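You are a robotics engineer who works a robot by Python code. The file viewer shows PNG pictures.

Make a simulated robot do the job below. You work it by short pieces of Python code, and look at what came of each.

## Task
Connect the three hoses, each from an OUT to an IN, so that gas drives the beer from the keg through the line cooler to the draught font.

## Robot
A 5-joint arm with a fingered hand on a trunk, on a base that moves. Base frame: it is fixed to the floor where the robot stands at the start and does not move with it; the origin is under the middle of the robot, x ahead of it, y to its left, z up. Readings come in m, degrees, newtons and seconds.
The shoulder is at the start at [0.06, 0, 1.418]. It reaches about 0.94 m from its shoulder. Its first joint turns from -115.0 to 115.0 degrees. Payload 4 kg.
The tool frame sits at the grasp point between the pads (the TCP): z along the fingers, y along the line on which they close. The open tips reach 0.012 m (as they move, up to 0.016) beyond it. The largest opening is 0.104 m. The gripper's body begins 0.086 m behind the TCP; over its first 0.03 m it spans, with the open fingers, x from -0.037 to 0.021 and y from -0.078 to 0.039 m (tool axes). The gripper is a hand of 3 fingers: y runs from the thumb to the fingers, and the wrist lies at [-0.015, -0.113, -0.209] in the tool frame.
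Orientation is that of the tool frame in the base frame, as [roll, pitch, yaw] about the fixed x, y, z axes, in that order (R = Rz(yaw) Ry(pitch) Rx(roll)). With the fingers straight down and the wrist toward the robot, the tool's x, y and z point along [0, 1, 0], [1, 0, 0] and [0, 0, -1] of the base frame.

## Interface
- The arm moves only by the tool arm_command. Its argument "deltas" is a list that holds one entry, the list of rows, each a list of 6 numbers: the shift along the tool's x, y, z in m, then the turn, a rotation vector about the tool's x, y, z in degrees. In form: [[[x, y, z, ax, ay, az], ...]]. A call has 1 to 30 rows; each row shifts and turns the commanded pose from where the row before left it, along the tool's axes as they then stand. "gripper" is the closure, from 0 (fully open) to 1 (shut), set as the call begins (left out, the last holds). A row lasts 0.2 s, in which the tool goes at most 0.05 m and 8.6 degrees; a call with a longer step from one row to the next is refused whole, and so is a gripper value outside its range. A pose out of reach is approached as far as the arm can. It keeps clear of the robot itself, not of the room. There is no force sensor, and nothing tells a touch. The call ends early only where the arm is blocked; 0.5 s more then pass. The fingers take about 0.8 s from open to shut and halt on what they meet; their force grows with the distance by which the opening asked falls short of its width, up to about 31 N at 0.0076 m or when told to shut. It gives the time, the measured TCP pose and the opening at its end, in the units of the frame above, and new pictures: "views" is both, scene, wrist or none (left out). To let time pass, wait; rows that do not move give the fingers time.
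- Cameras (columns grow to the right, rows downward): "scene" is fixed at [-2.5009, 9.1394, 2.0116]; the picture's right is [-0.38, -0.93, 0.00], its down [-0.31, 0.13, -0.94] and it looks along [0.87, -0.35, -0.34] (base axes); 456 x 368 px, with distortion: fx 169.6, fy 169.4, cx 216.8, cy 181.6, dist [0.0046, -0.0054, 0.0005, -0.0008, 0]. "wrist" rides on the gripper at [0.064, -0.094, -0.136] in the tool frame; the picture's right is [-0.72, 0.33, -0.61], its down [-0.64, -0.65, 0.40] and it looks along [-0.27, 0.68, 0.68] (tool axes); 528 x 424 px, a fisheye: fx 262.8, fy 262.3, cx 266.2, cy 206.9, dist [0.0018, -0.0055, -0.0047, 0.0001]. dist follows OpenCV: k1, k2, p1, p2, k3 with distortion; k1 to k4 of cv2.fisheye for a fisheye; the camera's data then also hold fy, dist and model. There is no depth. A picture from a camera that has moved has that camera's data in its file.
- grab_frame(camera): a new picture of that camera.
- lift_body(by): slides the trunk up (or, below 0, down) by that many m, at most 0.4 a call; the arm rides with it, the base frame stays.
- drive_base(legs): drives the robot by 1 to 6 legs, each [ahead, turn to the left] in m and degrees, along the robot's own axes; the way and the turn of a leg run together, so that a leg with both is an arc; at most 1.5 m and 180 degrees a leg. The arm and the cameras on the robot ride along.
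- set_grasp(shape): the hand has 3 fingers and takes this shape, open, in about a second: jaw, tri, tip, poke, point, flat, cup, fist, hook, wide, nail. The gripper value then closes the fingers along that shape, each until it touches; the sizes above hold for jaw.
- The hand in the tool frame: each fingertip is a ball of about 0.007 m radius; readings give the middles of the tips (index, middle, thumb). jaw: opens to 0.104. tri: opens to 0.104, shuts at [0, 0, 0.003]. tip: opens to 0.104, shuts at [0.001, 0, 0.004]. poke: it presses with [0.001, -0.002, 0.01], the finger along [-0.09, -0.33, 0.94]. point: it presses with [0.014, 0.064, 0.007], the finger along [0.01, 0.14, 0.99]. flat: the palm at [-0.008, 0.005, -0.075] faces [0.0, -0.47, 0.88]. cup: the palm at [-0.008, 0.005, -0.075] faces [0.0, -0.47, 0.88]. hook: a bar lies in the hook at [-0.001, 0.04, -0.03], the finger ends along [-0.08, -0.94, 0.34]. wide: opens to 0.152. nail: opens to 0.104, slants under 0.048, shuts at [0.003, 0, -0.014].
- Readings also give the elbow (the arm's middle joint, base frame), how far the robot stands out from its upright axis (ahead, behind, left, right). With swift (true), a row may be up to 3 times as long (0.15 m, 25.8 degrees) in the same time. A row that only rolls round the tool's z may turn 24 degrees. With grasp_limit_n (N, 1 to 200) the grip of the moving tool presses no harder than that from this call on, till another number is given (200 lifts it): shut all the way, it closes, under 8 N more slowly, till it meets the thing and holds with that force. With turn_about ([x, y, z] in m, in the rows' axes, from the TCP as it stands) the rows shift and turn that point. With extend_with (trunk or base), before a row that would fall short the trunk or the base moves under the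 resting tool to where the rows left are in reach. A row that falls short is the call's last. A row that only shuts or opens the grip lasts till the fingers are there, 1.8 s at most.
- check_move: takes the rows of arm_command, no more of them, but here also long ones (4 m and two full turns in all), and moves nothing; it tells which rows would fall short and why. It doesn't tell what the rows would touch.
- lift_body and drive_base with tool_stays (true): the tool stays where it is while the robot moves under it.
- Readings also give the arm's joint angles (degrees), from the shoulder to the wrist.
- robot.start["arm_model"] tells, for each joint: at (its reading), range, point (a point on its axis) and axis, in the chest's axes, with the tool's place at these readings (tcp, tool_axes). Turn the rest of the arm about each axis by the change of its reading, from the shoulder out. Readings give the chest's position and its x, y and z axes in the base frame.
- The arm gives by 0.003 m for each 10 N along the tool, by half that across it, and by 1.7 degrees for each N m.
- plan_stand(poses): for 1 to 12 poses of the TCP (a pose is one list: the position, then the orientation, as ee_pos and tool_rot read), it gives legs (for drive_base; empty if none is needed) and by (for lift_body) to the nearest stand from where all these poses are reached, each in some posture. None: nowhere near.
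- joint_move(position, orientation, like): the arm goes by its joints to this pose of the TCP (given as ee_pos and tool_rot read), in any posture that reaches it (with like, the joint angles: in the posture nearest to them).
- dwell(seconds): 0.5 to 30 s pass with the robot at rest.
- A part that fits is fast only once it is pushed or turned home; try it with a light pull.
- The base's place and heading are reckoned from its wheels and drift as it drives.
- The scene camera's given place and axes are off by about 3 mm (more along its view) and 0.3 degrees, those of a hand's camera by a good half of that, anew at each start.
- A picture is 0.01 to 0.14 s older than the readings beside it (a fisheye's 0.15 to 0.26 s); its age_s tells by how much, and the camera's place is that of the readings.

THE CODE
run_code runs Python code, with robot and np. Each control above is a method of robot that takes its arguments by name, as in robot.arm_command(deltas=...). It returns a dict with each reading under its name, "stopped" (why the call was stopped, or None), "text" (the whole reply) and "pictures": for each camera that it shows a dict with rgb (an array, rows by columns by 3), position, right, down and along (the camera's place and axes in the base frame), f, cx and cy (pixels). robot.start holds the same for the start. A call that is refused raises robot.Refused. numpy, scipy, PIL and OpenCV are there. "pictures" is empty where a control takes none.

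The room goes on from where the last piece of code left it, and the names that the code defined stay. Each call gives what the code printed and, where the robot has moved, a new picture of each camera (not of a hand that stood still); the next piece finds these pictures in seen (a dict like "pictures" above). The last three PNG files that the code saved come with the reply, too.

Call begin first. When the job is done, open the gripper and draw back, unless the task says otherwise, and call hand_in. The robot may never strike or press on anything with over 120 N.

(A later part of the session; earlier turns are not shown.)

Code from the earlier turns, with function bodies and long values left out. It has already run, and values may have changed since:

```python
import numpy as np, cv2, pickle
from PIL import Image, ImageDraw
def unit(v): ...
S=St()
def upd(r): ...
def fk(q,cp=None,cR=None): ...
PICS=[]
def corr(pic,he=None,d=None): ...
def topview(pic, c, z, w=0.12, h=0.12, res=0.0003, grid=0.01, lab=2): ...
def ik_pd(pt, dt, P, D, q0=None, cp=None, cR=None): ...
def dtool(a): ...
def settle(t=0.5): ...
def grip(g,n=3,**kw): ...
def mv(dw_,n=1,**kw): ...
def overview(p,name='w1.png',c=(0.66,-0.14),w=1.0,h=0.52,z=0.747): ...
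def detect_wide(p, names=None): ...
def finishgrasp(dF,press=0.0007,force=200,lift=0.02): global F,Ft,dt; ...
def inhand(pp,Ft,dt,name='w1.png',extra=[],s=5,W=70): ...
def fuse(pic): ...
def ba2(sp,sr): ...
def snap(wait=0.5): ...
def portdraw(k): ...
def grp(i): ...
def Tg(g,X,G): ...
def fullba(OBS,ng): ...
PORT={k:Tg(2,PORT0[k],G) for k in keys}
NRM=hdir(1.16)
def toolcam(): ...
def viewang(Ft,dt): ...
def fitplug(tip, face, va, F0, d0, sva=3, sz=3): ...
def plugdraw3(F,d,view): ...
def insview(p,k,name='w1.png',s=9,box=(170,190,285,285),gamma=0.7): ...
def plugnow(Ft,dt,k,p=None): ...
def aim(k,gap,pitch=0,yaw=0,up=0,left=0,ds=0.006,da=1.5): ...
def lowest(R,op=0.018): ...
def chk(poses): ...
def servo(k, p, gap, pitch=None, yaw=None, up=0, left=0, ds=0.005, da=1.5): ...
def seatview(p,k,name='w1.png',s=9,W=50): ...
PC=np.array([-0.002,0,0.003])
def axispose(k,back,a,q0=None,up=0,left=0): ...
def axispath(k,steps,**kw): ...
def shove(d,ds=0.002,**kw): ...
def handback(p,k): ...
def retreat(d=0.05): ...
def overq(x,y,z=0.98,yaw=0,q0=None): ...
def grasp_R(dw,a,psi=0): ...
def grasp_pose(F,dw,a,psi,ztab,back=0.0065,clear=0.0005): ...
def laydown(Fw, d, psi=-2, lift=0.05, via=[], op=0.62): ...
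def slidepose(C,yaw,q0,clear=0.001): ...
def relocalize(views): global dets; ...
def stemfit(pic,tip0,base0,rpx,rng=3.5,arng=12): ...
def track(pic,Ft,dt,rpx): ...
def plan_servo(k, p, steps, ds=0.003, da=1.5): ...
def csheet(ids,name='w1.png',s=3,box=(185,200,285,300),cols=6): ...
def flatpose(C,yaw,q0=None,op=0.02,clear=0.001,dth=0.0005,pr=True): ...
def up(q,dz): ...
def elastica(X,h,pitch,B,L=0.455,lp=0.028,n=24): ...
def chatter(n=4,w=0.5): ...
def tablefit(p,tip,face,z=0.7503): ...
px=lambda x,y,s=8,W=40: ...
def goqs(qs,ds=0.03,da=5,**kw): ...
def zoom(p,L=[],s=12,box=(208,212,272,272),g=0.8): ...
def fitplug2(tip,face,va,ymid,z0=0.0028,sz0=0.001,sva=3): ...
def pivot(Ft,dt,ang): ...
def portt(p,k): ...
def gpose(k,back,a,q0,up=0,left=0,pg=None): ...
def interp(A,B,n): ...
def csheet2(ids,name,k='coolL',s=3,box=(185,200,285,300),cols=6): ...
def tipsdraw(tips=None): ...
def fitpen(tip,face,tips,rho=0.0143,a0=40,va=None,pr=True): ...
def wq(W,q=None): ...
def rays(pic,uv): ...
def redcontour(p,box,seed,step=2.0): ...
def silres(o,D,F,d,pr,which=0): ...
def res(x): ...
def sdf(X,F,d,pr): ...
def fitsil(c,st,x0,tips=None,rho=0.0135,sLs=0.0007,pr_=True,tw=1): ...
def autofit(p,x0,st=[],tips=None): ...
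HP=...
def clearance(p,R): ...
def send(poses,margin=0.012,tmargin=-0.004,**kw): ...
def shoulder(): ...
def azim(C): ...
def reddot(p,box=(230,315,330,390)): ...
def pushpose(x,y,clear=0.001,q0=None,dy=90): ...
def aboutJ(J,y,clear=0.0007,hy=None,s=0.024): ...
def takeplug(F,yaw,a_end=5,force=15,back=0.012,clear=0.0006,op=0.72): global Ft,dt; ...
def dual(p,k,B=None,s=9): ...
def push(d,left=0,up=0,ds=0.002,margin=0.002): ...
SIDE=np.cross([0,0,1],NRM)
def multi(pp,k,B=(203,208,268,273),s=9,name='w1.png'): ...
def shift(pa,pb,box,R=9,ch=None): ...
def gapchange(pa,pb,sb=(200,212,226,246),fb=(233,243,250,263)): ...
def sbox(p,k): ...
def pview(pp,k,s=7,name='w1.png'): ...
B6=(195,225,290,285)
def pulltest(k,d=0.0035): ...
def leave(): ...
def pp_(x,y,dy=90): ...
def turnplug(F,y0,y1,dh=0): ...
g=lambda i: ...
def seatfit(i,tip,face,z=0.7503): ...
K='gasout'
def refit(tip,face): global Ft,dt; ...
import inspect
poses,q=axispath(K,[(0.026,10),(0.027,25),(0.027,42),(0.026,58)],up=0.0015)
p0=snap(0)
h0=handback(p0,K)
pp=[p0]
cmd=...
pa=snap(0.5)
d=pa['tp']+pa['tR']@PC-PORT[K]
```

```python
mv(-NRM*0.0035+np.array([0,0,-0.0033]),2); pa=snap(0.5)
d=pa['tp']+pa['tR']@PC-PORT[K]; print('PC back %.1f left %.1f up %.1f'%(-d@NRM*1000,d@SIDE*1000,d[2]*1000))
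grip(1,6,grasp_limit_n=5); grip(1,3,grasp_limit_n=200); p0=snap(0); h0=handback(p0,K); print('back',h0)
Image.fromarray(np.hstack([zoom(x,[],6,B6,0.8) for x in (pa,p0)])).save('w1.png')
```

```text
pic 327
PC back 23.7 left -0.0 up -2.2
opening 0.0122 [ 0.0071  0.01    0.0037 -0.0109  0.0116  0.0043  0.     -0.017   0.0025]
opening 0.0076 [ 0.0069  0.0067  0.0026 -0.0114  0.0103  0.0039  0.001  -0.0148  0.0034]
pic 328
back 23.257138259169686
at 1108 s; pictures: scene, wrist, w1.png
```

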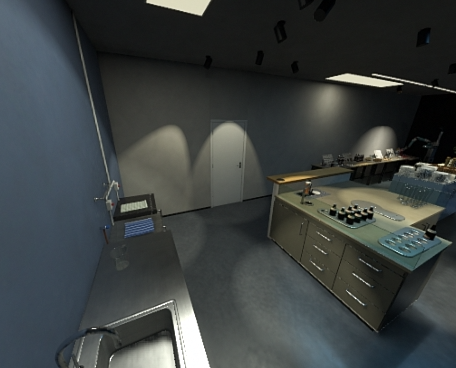

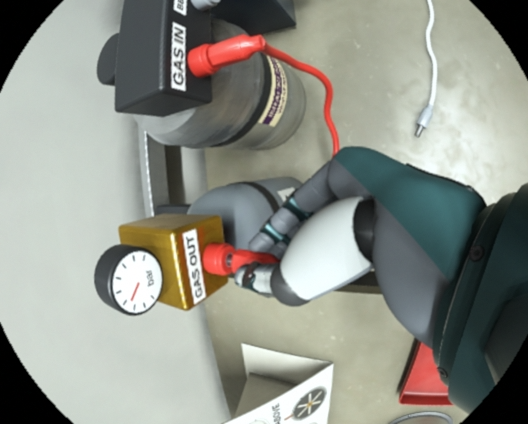

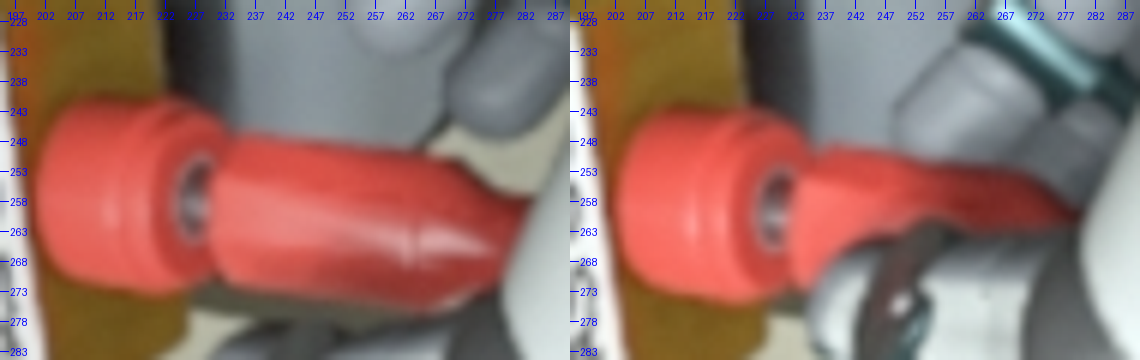

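```python
cmd=0; pp=[p0]
for i in range(7):
    mv(NRM*0.002,1); cmd+=2; p=snap(0); moved=h0-handback(p,K); print(cmd,'moved %.1f'%moved,S.op,np.array(S.r['fingertips'])[:,1]); pp.append(p)
    if cmd-moved>9 or moved>6.5 or S.op<0.005: break
Image.fromarray(np.hstack([zoom(x,[],5,B6,0.8) for x in (pp[0],pp[-2],pp[-1])])).save('w1.png')
```

```text
pic 329
2 moved 0.4 0.0061 [ 0.0036  0.0101 -0.0129]
pic 330
4 moved 0.7 0.006 [ 0.0061  0.0091 -0.0121]
pic 331
6 moved 1.2 0.0071 [ 0.0052  0.0114 -0.0128]
pic 332
8 moved 1.6 0.0068 [ 0.0052  0.0106 -0.0128]
pic 333
10 moved 2.0 0.0064 [ 0.0052  0.0112 -0.0129]
pic 334
12 moved 2.9 0.0063 [ 0.005   0.0111 -0.0129]
at 1112 s; pictures: scene, wrist, w1.png
```

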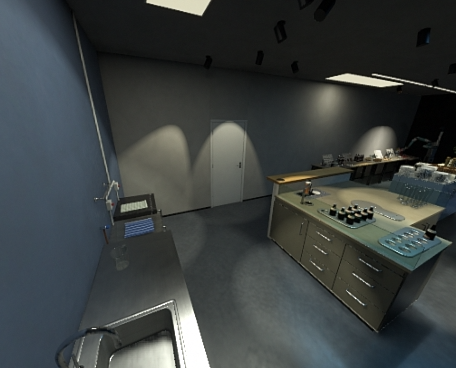

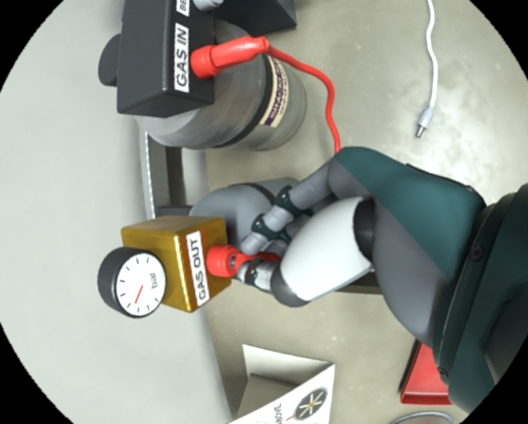

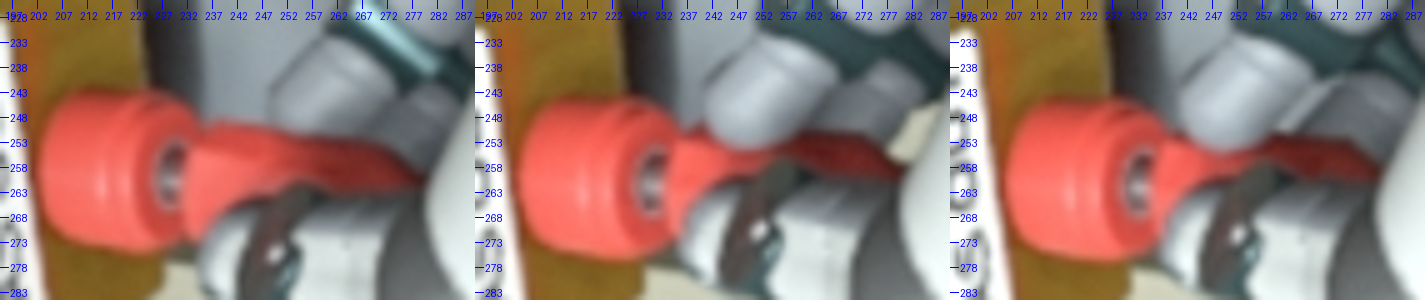

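```python
def pcoff(p,k):
    d=p['tp']+p['tR']@PC-PORT[k]; return np.round([-d@NRM*1000,d@SIDE*1000,d[2]*1000],1)
for p in pp: print(pcoff(p,K))
for i in range(2):
    mv(NRM*0.0015,1); cmd+=1.5; p=snap(0); moved=h0-handback(p,K); print(cmd,'moved %.1f'%moved,S.op,np.array(S.r['fingertips'])[:,1],pcoff(p,K)); pp.append(p)
    if cmd-moved>12 or moved>6.5 or S.op<0.005: break
Image.fromarray(np.hstack([zoom(x,[],5,B6,0.8) for x in (pp[-3],pp[-2],pp[-1])])).save('w1.png')
```

```text
[23.3 -1.3 -2.5]
[22.9 -2.6 -1.1]
[22.6 -3.5  0.8]
[22.1 -3.  -1.4]
[21.7 -3.2 -1.3]
[21.2 -3.2  0. ]
[20.4 -3.7  1.1]
pic 335
13.5 moved 3.7 0.0063 [ 0.005   0.0111 -0.0118] [19.5 -3.7  1.5]
pic 336
15.0 moved 4.1 0.0064 [ 0.005   0.0111 -0.0118] [19.1 -3.9  1.1]
at 1113 s; pictures: scene, wrist, w1.png
```

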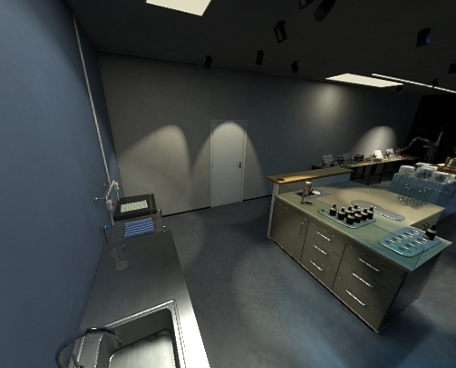

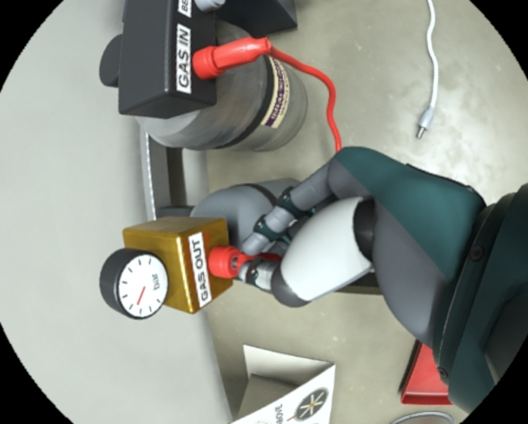

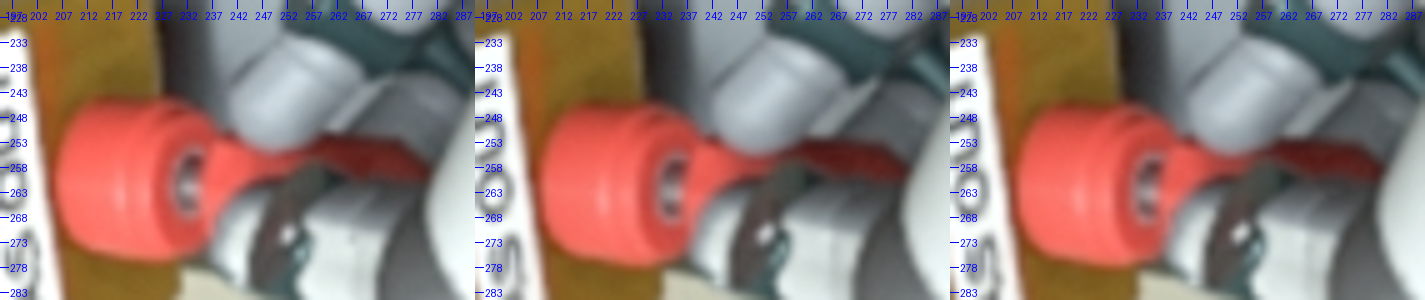

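```python
for i in range(2):
    mv(SIDE*0.0015+np.array([0,0,-0.0015]),1); p=snap(0); moved=h0-handback(p,K); print(cmd,'moved %.1f'%moved,S.op,np.array(S.r['fingertips'])[:,1],pcoff(p,K)); pp.append(p)
    if moved>7 or S.op<0.005: break
Image.fromarray(np.hstack([zoom(x,[],5,B6,0.8) for x in (pp[-3],pp[-2],pp[-1])])).save('w1.png')
```

```text
pic 337
15.0 moved 4.4 0.0064 [ 0.005   0.01   -0.0118] [18.9 -3.7  0.8]
pic 338
15.0 moved 4.3 0.0064 [ 0.005   0.01   -0.0118] [18.9 -3.5  0.3]
at 1113 s; pictures: scene, wrist, w1.png
```

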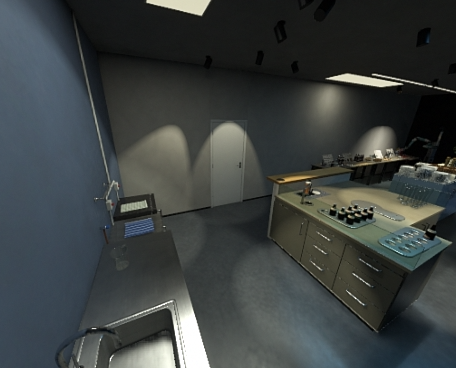

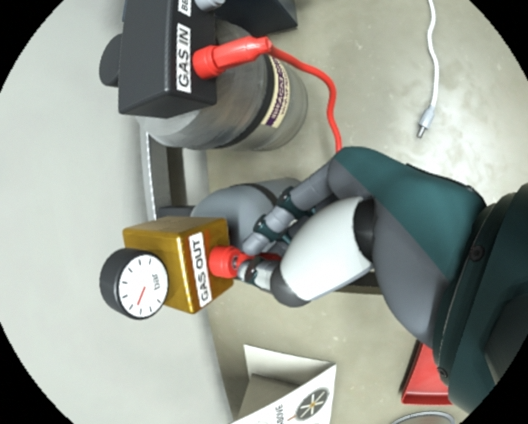

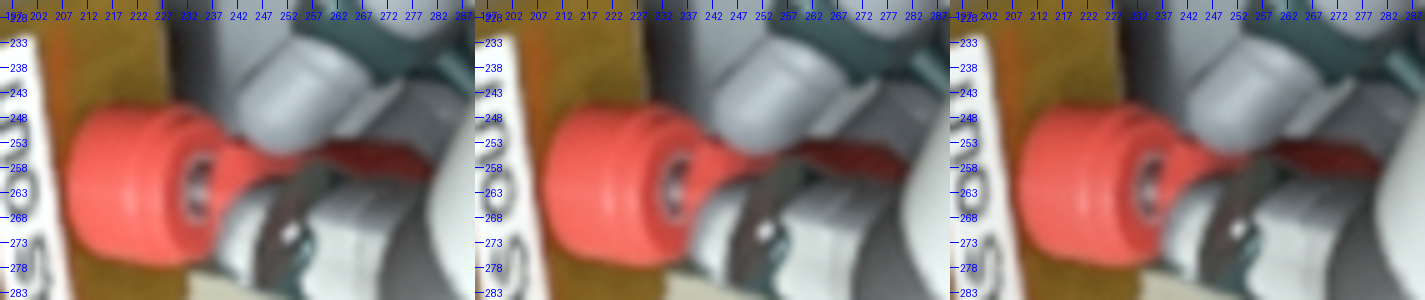

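```python
print(S.r.keys()); print(S.r['text'][:1500])
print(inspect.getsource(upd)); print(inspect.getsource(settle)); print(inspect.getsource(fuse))
for i,p in enumerate(PICS):
    if i>240:
        for k in ('kegin','gasout'):
            o=pcoff(corr(fuse(p)),k)
            dz=p['tR'].T@NRM
            if np.abs(o).max()<35 and dz[2]>0.6: print(i,k,o,np.round(p['q'],1),dz.round(3))
```

```text
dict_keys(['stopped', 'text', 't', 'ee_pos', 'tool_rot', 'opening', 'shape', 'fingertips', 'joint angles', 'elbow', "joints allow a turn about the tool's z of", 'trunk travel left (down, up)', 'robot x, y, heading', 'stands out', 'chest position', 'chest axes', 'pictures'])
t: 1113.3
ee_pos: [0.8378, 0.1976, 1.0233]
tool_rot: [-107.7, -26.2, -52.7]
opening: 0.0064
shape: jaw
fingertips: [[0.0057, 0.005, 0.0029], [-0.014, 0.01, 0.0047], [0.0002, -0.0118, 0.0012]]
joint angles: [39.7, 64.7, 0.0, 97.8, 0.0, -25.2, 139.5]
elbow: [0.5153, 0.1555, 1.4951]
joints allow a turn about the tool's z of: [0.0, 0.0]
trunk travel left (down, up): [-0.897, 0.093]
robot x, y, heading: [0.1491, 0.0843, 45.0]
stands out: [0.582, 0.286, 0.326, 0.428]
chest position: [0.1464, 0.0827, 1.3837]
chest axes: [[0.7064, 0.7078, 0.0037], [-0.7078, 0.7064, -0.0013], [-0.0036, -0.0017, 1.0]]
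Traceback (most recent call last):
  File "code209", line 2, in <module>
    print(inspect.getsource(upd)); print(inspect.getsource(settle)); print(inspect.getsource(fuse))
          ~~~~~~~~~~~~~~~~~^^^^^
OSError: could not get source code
at 1113 s; pictures: none, as the robot has not moved
```

```python
for i,p in enumerate(PICS):
    if i>240:
        for k in ('kegin','gasout'):
            try: pf=corr(fuse(p))
            except Exception as e: continue
            o=pcoff(pf,k)
            dz=p['tR'].T@NRM
            if np.abs(o).max()<35 and dz[2]>0.6: print(i,k,o,np.round(p['q'],1),dz.round(3))
print([k for k in vars(S)] if hasattr(S,'__dict__') else None)
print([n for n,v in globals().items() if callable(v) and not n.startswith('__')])
```

```text
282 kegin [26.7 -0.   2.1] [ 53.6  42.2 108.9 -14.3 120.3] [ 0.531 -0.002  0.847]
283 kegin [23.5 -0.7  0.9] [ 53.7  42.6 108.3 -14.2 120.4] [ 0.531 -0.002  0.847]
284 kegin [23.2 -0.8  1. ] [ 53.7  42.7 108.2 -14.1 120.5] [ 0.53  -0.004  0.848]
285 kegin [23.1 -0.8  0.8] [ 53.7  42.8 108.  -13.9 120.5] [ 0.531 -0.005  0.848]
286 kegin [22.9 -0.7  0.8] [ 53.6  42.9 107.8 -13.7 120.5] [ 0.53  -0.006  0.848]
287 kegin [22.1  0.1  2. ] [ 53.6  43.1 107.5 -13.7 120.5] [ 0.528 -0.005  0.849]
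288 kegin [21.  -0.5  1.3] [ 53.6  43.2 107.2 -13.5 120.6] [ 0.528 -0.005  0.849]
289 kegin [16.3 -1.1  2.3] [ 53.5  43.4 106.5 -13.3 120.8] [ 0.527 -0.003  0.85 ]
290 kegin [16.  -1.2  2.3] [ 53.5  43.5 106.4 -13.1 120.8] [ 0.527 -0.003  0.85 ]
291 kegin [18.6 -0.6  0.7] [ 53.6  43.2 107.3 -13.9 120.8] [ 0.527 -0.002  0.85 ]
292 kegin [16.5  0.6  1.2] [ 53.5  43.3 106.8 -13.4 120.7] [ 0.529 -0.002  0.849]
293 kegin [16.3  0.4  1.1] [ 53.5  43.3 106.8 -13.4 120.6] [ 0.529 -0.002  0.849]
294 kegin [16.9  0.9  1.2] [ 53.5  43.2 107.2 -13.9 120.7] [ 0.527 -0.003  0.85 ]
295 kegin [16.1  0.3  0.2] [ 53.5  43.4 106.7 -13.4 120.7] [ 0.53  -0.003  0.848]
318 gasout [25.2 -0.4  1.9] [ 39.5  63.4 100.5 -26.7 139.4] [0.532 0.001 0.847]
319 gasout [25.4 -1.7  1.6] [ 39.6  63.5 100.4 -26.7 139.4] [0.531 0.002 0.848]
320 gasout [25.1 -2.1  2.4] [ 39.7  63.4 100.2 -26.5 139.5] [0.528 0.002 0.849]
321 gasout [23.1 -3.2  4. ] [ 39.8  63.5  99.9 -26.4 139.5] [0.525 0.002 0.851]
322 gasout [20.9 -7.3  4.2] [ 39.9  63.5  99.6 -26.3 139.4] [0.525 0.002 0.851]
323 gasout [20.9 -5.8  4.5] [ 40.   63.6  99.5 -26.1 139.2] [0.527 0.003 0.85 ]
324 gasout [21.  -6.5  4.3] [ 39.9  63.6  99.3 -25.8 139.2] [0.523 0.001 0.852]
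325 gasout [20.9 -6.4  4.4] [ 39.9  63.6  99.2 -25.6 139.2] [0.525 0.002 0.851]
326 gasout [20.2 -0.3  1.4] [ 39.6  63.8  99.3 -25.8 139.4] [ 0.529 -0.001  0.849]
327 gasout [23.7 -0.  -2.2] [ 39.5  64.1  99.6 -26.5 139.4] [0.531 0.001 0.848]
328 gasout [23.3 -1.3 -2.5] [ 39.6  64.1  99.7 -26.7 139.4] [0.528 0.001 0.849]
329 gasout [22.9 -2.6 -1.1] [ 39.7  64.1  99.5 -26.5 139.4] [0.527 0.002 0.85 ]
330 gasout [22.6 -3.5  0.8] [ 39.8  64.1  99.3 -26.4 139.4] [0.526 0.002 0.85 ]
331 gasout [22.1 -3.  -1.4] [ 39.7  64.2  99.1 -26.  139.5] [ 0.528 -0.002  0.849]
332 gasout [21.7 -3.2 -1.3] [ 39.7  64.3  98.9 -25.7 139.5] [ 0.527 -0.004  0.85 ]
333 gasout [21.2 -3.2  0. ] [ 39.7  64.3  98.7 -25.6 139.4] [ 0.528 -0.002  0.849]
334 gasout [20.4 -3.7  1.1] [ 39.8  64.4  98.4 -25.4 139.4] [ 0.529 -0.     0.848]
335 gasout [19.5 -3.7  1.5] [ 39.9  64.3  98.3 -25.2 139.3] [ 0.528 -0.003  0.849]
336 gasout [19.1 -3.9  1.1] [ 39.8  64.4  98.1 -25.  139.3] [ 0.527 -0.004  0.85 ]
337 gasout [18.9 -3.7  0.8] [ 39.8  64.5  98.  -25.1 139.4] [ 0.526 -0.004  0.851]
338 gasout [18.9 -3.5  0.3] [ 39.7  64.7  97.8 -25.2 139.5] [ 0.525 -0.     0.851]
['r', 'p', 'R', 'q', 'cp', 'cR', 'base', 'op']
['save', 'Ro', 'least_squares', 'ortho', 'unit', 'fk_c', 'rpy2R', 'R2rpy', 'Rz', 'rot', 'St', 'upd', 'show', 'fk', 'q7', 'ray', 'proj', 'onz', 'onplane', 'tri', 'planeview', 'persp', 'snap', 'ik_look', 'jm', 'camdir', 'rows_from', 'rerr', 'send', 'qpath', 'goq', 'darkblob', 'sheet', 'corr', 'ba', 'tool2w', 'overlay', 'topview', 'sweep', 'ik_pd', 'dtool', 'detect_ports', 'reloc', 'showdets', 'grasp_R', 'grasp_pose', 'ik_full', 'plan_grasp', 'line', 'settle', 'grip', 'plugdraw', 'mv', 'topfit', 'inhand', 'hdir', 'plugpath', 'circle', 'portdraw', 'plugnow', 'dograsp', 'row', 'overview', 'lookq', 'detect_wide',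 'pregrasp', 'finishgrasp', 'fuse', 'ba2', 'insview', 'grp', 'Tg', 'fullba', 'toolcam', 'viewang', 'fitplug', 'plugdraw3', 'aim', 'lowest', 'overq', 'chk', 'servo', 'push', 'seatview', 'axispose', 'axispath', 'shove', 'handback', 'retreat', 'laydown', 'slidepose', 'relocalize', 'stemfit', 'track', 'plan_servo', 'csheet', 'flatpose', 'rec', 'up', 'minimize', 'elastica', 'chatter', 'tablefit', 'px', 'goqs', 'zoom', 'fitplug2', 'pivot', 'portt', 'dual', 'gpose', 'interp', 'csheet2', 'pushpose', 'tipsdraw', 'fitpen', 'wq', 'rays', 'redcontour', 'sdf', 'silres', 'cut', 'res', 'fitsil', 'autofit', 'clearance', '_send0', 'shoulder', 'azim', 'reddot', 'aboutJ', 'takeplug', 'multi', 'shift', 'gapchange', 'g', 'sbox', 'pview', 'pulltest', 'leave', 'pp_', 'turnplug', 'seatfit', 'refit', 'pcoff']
at 1113 s; pictures: none, as the robot has not moved
```

```python
def force(p=None):
    # force on the hand (along, left, up) from commanded minus measured pose
    tp=S.p if p is None else p['tp']
    e=S.R.T@(tp-S.cp); f=S.R@(e*np.array([6667,6667,3333.]))
    return np.array([f@NRM,f@SIDE,f[2]])
print(S.cp,S.p,force().round(0))
e=S.p-S.cp; mv(e*0.9,3); print(force().round(0)); grip(0.64,4); pa=snap(0.5); print(pcoff(pa,K),force().round(0), (S.cp-S.p)*1000)
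Image.fromarray(np.hstack([zoom(pa,[],6,B6,0.8),zoom(pa,portt(pa,K),6,B6,0.8)])).save('w1.png')
```

```text
[0.1464 0.0827 1.3837] [0.8378 0.1976 1.0233] [ 2549.  -448. -1737.]
Traceback (most recent call last):
  File "code211", line 7, in <module>
    e=S.p-S.cp; mv(e*0.9,3); print(force().round(0)); grip(0.64,4); pa=snap(0.5); print(pcoff(pa,K),force().round(0), (S.cp-S.p)*1000)
                ~~^^^^^^^^^
  File "code25", line 4, in mv
    return upd(robot.arm_command(deltas=[[d.tolist()+[0,0,0]]*n],**kw))
               ~~~~~~~~~~~~~~~~~^^^^^^^^^^^^^^^^^^^^^^^^^^^^^^^^^^^^^^
Refused: row 1 steps farther than a row can; nothing moved
at 1113 s; pictures: scene, wrist
```

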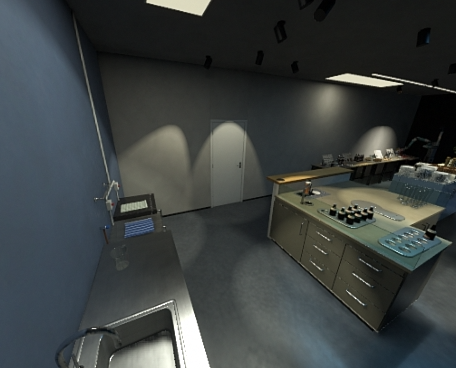

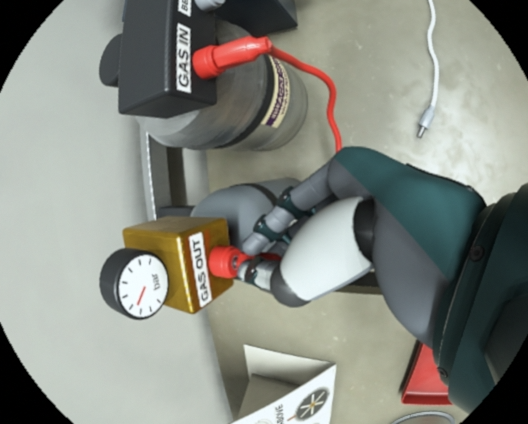

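```python
def mv(dw_,n=1,maxlen=0.06,**kw):
    dw_=np.array(dw_,float); assert np.linalg.norm(dw_)<=maxlen,('long move',dw_)
    d=S.R.T@dw_/n
    return upd(robot.arm_command(deltas=[[d.tolist()+[0,0,0]]*n],**kw))
mv(-NRM*0.010-SIDE*0.003+np.array([0,0,0.003]),3); p=snap(0); print(pcoff(p,K)); grip(0.64,4); pa=snap(0.5); print(pcoff(pa,K))
Image.fromarray(np.hstack([zoom(pa,[],6,B6,0.8),zoom(pa,portt(pa,K),6,B6,0.8)])).save('w1.png')
```

```text
pic 339
[18.8 -3.3 -0.4]
opening 0.0379 [ 0.0058  0.0261  0.0035 -0.0114  0.0254  0.0031 -0.0001 -0.0264  0.0032]
pic 340
[17.4 -1.1 -1.8]
at 1116 s; pictures: scene, wrist, w1.png
```

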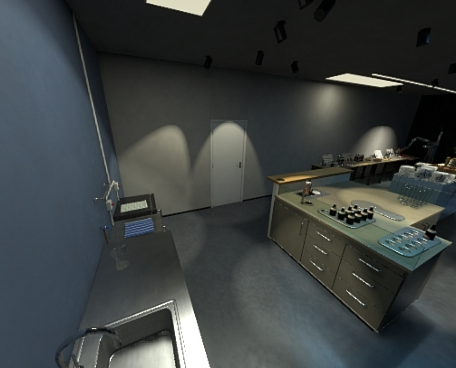

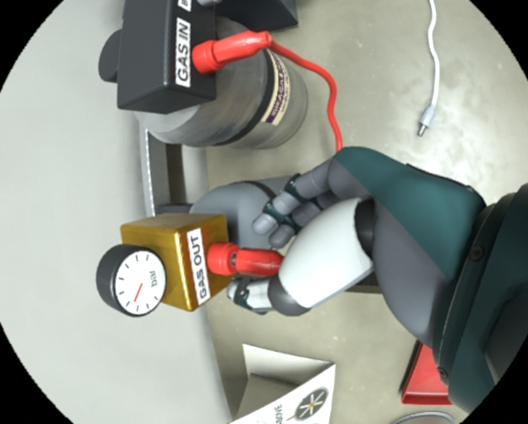

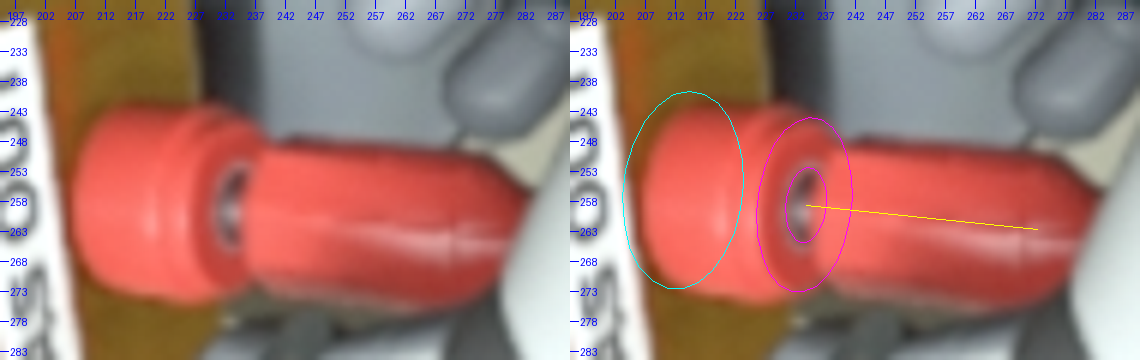

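```python
poses,q=axispath(K,[(0.0205,52)],up=-0.0045,left=-0.001); send(poses,margin=0.005); settle(); pa=snap(0.5); free=pcoff(pa,K); print('free',free)
grip(1,6,grasp_limit_n=5); p=snap(0); print(pcoff(p,K)-free)
grip(1,3,grasp_limit_n=200); p0=snap(0); print(pcoff(p0,K)-free)
Image.fromarray(np.hstack([zoom(x,portt(x,K),5,B6,0.8) for x in (pa,p,p0)])).save('w1.png')
```

```text
err mm [ 0.7 -0.1 -2. ] deg [-0.   -0.02  0.05]
pic 341
free [20.1 -1.  -6.3]
opening 0.0086 [ 0.0071  0.0082  0.0045 -0.0112  0.0045  0.0038  0.0003 -0.02    0.0034]
pic 342
[0.  0.2 0.3]
opening 0.0041 [ 0.0074  0.0066  0.0048 -0.0101  0.0043  0.0037 -0.0003 -0.0182  0.0024]
pic 343
[0.3 0.1 0.3]
at 1122 s; pictures: scene, wrist, w1.png
```

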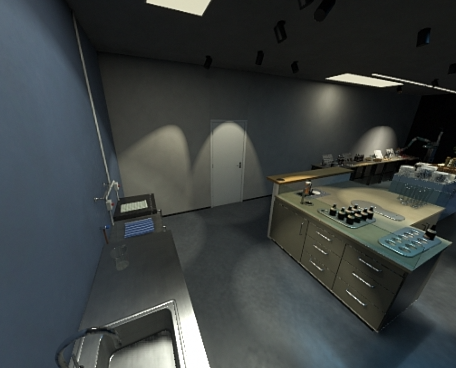

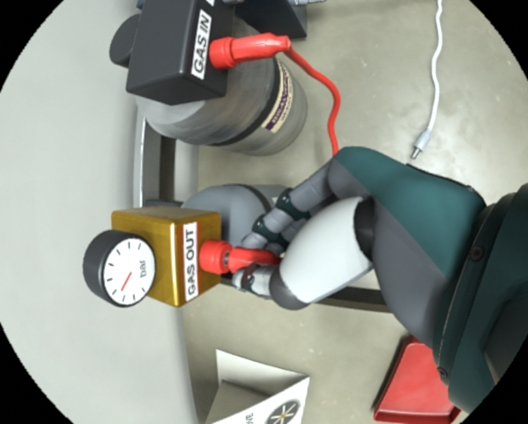

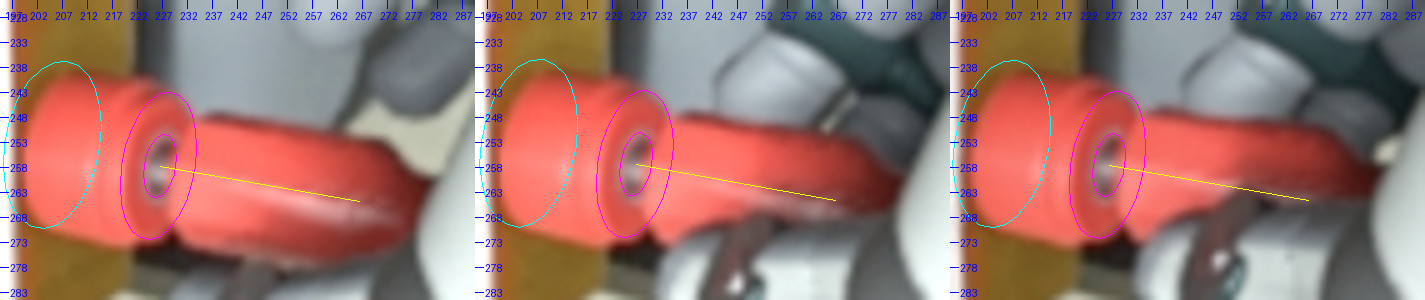

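```python
def eaxes():
    y=S.R[:,1]-NRM*(S.R[:,1]@NRM); y=unit(y); e=unit(S.R[:,0]-NRM*(S.R[:,0]@NRM)); return e,y
def eoff(p,k):
    e,y=eaxes(); d=p['tp']+p['tR']@PC-PORT[k]; return np.round([-d@NRM*1000,d@e*1000,d@y*1000],1)
grip(0.64,4); e,y=eaxes(); print(e.round(2),y.round(2)); p=snap(0.5); o=eoff(p,K); print(o)
tg=np.array([21.,-4.0,0.]); dd=(-(tg[0]-o[0])*NRM+(tg[1]-o[1])*e+(tg[2]-o[2])*y)/1000; print(dd); assert np.linalg.norm(dd)<0.009
mv(dd,2); pa=snap(0.5); free=eoff(pa,K); print('free',free)
grip(1,6,grasp_limit_n=5); p=snap(0); print(eoff(p,K)-free)
grip(1,3,grasp_limit_n=200); p0=snap(0); print(eoff(p0,K)-free)
Image.fromarray(np.hstack([zoom(x,portt(x,K),5,B6,0.8) for x in (pa,p,p0)])).save('w1.png')
```

```text
opening 0.0373 [ 0.0059  0.0264  0.0038 -0.0107  0.0253  0.0039 -0.0005 -0.027   0.0036]
[ 0.02 -0.81  0.59] [ 0.01 -0.59 -0.81]
pic 344
[20.2 -3.   5.2]
[-0.0009  0.0039  0.0036]
pic 345
free [21.3 -3.4 -0.2]
opening 0.0099 [ 0.0069  0.0132  0.004  -0.0111  0.0102  0.004   0.     -0.0165  0.0031]
pic 346
[-0.1  0.4  0.3]
opening 0.0083 [ 0.005   0.0121  0.0041 -0.0106  0.0082  0.0026 -0.001  -0.013   0.0017]
pic 347
[-0.4 -0.3  0.1]
at 1129 s; pictures: scene, wrist, w1.png
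```

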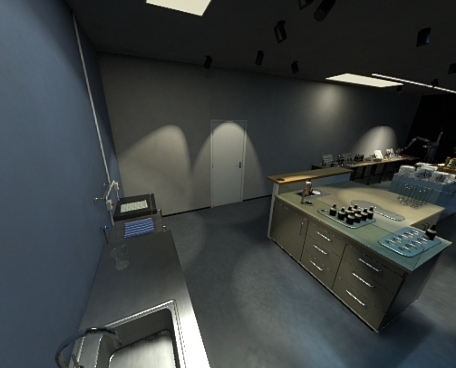

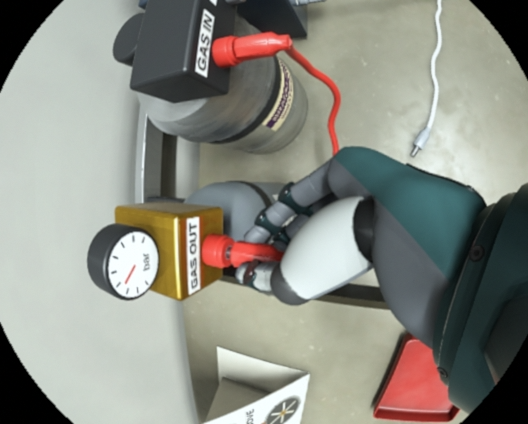

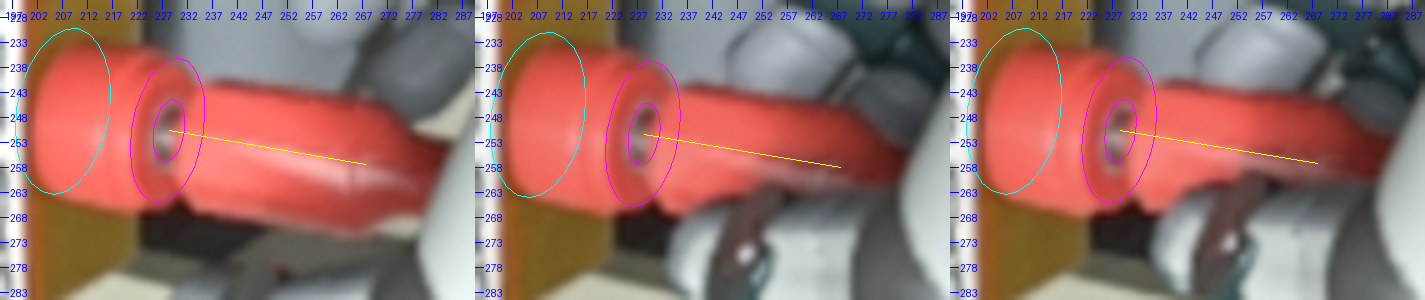

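```python
def pushhome(k,p0,nmax=8,step=2.0,maxdef=11.5,done=5.5):
    e,y=eaxes(); o0=eoff(p0,k); cmd=np.zeros(3); pp=[p0]
    for i in range(nmax):
        d=np.array([step,-0.26*step,0]); cmd+=d; mv((d[0]*NRM+d[1]*e)/1000,1); p=snap(0); o=eoff(p,k)-o0; pp.append(p)
        print(cmd.round(1),'moved %.1f e %.1f y %.1f'%(-o[0],o[1],o[2]),S.op,np.array(S.r['fingertips'])[:,1])
        if cmd[0]+o[0]>maxdef or -o[0]>done or S.op<0.004 or abs(o[1])>3.5: break
    Image.fromarray(np.hstack([zoom(x,[],5,B6,0.8) for x in (pp[0],pp[-2],pp[-1])])).save('w1.png'); return cmd,o
cmd,o=pushhome(K,p0)
```

```text
pic 348
[ 2.  -0.5  0. ] moved -0.2 e 0.4 y -0.4 0.0081 [ 0.0121  0.0092 -0.013 ]
pic 349
[ 4. -1.  0.] moved -0.1 e 0.3 y 0.1 0.0081 [ 0.0121  0.0092 -0.013 ]
pic 350
[ 6.  -1.6  0. ] moved -0.3 e 0.1 y 0.2 0.0081 [ 0.0121  0.0087 -0.013 ]
pic 351
[ 8.  -2.1  0. ] moved 1.3 e -0.4 y 0.5 0.0081 [ 0.0121  0.0087 -0.013 ]
pic 352
[10.  -2.6  0. ] moved 2.0 e -0.8 y 1.1 0.0078 [ 0.0124  0.0083 -0.013 ]
pic 353
[12.  -3.1  0. ] moved 1.6 e -0.2 y 1.6 0.0072 [ 0.012   0.0077 -0.013 ]
pic 354
[14.  -3.6  0. ] moved 2.5 e -1.4 y 1.2 0.0068 [ 0.0115  0.0074 -0.0128]
pic 355
[16.  -4.2  0. ] moved 6.1 e -0.5 y 1.0 0.0065 [ 0.0111  0.0074 -0.0129]
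at 1132 s; pictures: scene, wrist, w1.png
```

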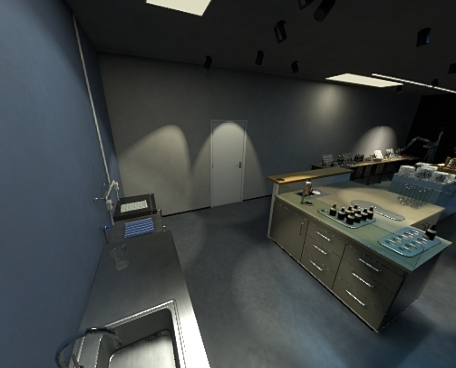

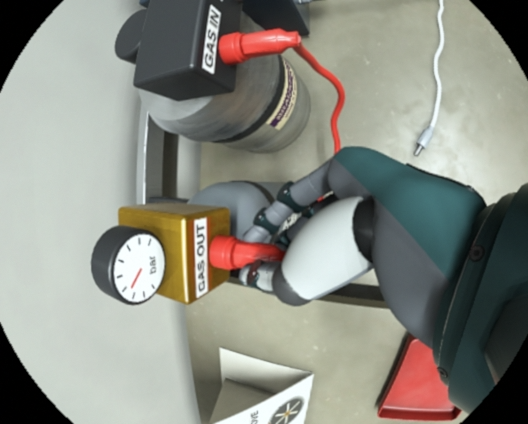

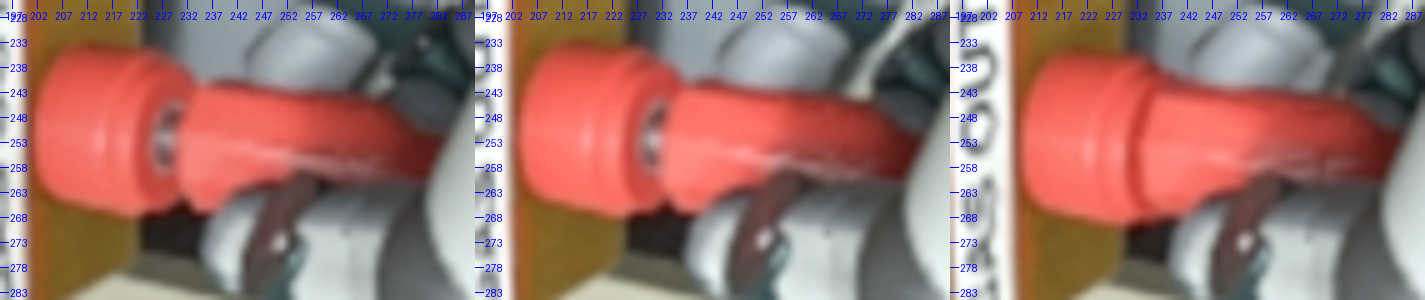

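```python
def unload(cmd,o):
    e,y=eaxes(); d=np.array([-o[0],o[1],0])-cmd; d[0]+=0.5; assert np.linalg.norm(d)<16
    mv((d[0]*NRM+d[1]*e)/1000,3); grip(0.64,4); p=snap(0.5); return p
p=unload(cmd,o); print(eoff(p,K)); pulltest(K)
```

```text
opening 0.0392 [ 0.0055  0.0261  0.0043 -0.0115  0.0265  0.0043 -0.0002 -0.0266  0.0031]
pic 356
[16.1 -4.3 -0.1]
opening 0.0128 [ 0.0061  0.0133  0.0042 -0.0118  0.0085  0.004   0.0004 -0.0168  0.003 ]
opening 0.0104 [ 0.0067  0.012   0.004  -0.0104  0.0084  0.0044 -0.0001 -0.0149  0.0032]
pic 357
pic 358
opening 0.0379 [ 0.0062  0.0262  0.0039 -0.0109  0.0263  0.0029  0.0001 -0.0275  0.0024]
pic 359
pull 3.5 mm commanded, hand moved 0.3
at 1144 s; pictures: scene, wrist, w2.png
```

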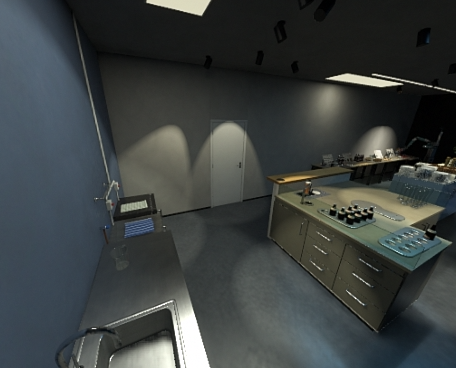

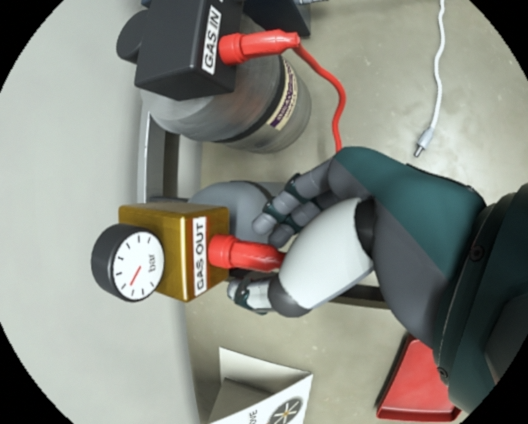

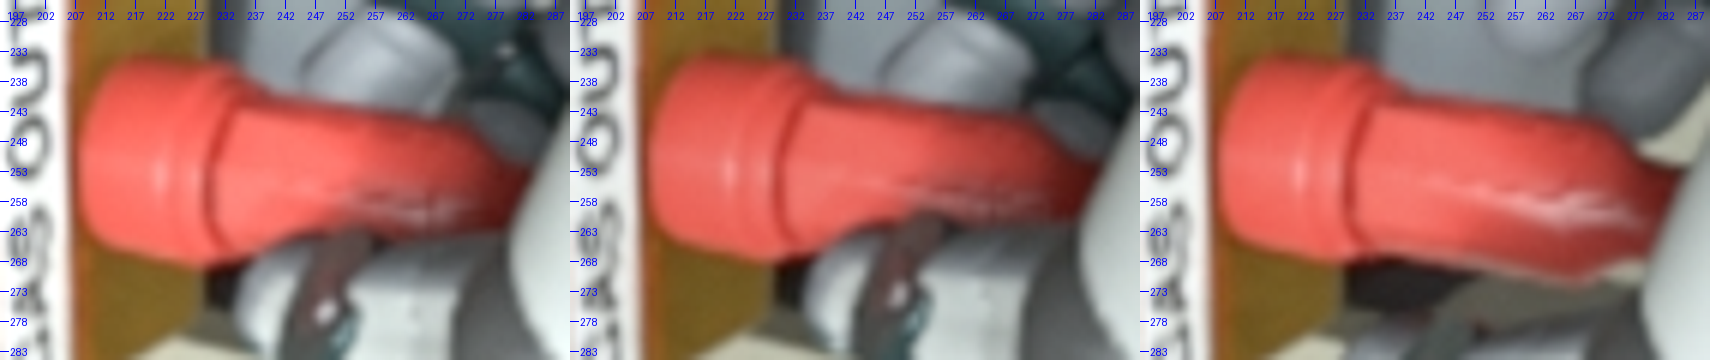

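```python
leave(); p=snap(0.5); print(S.p,S.q)
```

```text
err mm [-0.5 -0.4  0.2] deg [-0.01 -0.21 -0.07]
pic 360
[0.7959 0.1661 1.0778] [ 42.7  52.7 112.8 -28.3 135.2]
at 1146 s; pictures: scene, wrist
```

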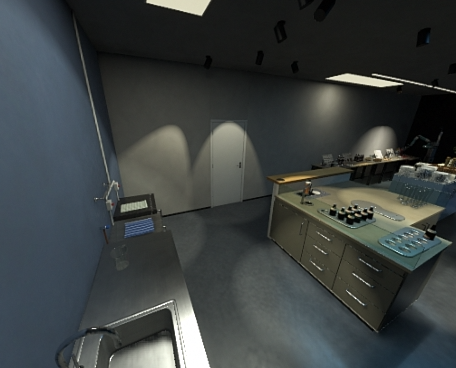

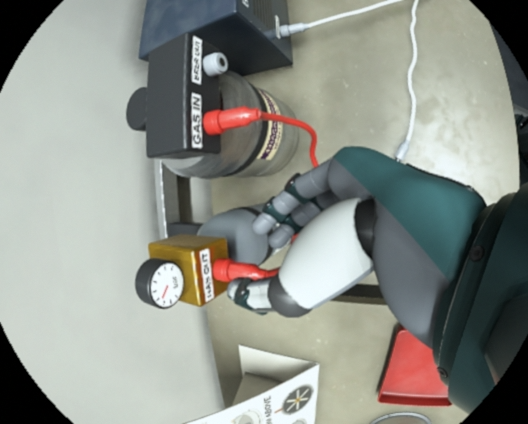

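```python
q1=ik_pd(PC,dtool(50),[0.70,0.14,1.09],NRM,S.q)[0]; q2=overq(0.62,0.0,1.02,yaw=0); print(q1.round(1),q2.round(1))
goqs([S.q,q1,q2]); p=snap(0.5); overview(p,c=(0.66,-0.14))
```

```text
[ 46.5  42.9 130.6 -31.3 122. ] [ 66.8  49.8 109.8  20.4  68.3]
  err mm [ 0.2 -0.2  1.6] deg [-0.1  0.1 -0.3]
pic 361
at 1150 s; pictures: scene, wrist, w1.png
```

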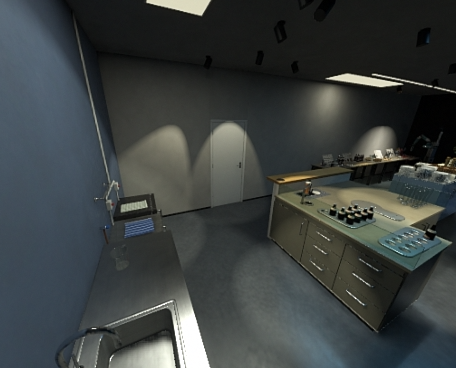

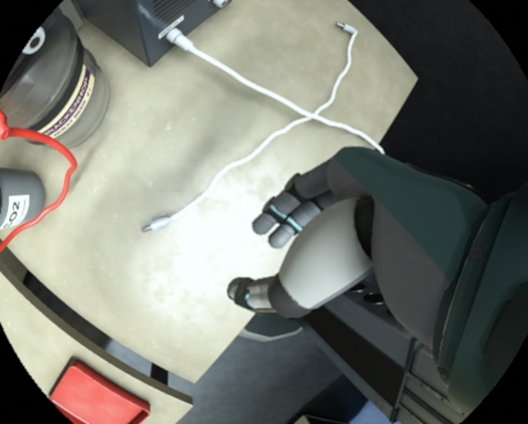

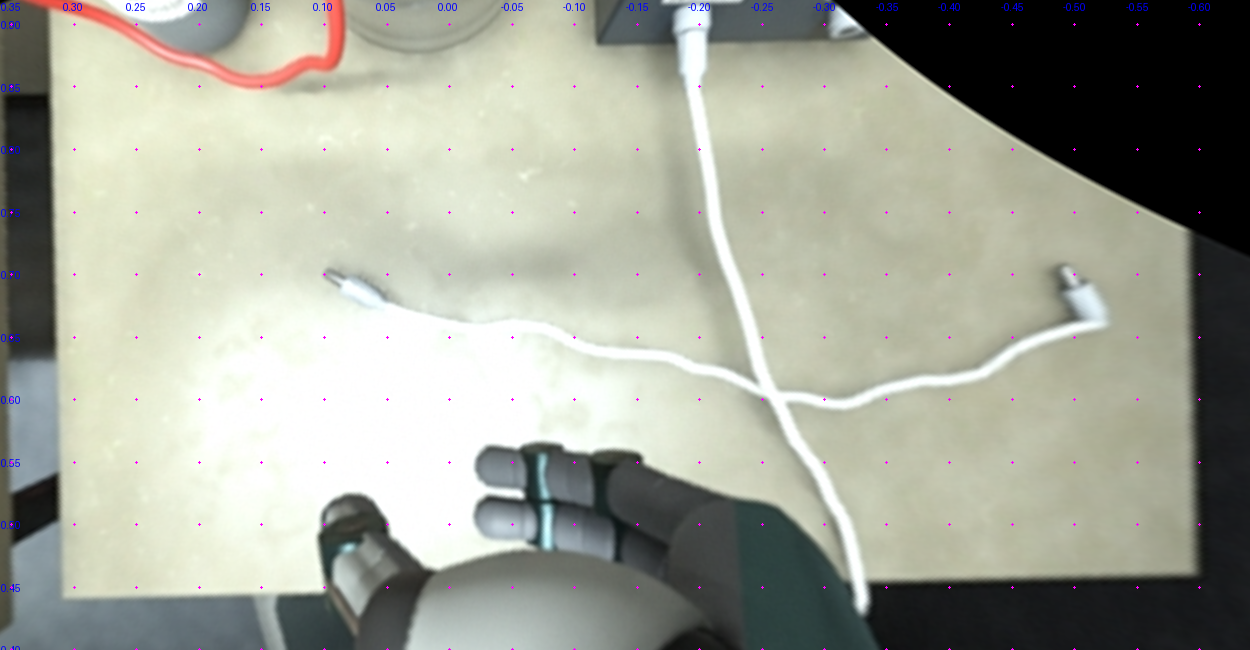

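```python
K='kegout'
print(HP.shape, HP.min(0),HP.max(0))
def redgap(p,R):
    W=p+HP@R.T; A=PORT['kegin']; t=np.clip((A-W)@NRM,-0.012,0.04); d=np.linalg.norm(W-(A-np.outer(t,NRM)),axis=1)-0.0085
    i=d.argmin(); return round(d[i],4),HP[i].round(3)
for a in (5,10,25,42,52,58):
    q,c=ik_pd(PC,dtool(a),PORT[K]-NRM*0.02,NRM,[60,50,90,20,90]); P,R=fk(q); print(a,q.round(1),round(c,4),'x',R[:,0].round(2),'y',R[:,1].round(2),'z',R[:,2].round(2),redgap(P,R),np.round(clearance(P,R),3))
```

```text
(21, 3) [-0.037  -0.1136 -0.1555] [0.0843 0.041  0.011 ]
5 [60.3 73.7 53.7 48.4 76.3] 0.0 x [ 1.   -0.03  0.07] y [ 0.02 -0.81 -0.59] z [ 0.07  0.59 -0.81] (np.float64(0.0357), array([ 0.  , -0.02,  0.01])) [0.017 0.261]
10 [60.3 70.3 61.5 39.9 79.3] 0.0 x [ 0.99 -0.07  0.14] y [ 0.02 -0.82 -0.57] z [ 0.16  0.57 -0.81] (np.float64(0.0357), array([ 0.  , -0.02,  0.01])) [0.018 0.261]
25 [60.2 64.2 78.3 16.8 88.1] 0.0 x [ 0.91 -0.21  0.35] y [ 0.02 -0.83 -0.55] z [ 0.41  0.51 -0.75] (np.float64(0.0362), array([ 0.  , -0.02,  0.01])) [0.018 0.262]
42 [59.9 62.7 90.1 -6.6 99.1] 0.0 x [ 0.75 -0.36  0.55] y [ 0.02 -0.82 -0.57] z [ 0.66  0.44 -0.61] (np.float64(0.0376), array([ 0.  , -0.02,  0.01])) [0.021 0.259]
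52 [ 59.7  63.9  94.1 -18.8 106.8] 0.0 x [ 0.63 -0.46  0.63] y [ 0.02 -0.8  -0.61] z [ 0.78  0.39 -0.49] (np.float64(0.0389), array([ 0.  , -0.02,  0.01])) [0.022 0.257]
58 [ 59.5  65.   95.6 -25.4 112.2] 0.0 x [ 0.54 -0.53  0.65] y [ 0.02 -0.77 -0.64] z [ 0.84  0.36 -0.41] (np.float64(0.0401), array([ 0.  , -0.02,  0.01])) [0.024 0.256]
at 1150 s; pictures: none, as the robot has not moved
```

```python
C=np.array([0.689,0.072]); print(azim(C))
q,P,R=flatpose(C,66)
qh=up(q,0.03); print(qh.round(1), fk(qh)[0])
q1=up(q,0.10); print(q1.round(1),fk(q1)[0])
```

```text
-6.436293457408101
[ 54.4  97.6  84.1 -44.8  18.4] a 12.5 cost 0.0 tips z [0.0118 0.008  0.0085]
[ 54.4  92.4  90.3 -45.7  18.4] [0.6889 0.0725 0.7848]
[ 54.4  80.6 102.7 -46.3  18.4] [0.6889 0.0725 0.8548]
at 1150 s; pictures: none, as the robot has not moved
```

```python
goqs([S.q,q1,qh],ds=0.025,da=6,gripper=0.66); p=snap(0.5)
Image.fromarray(topview(p,(0.69,0.075),0.7503,0.10,0.10,0.000125,0.01,1)).save('w1.png')
```

```text
err mm [-1.7  0.4 -1.3] deg [0.02 0.19 0.27]
pic 362
at 1154 s; pictures: scene, wrist, w1.png
```

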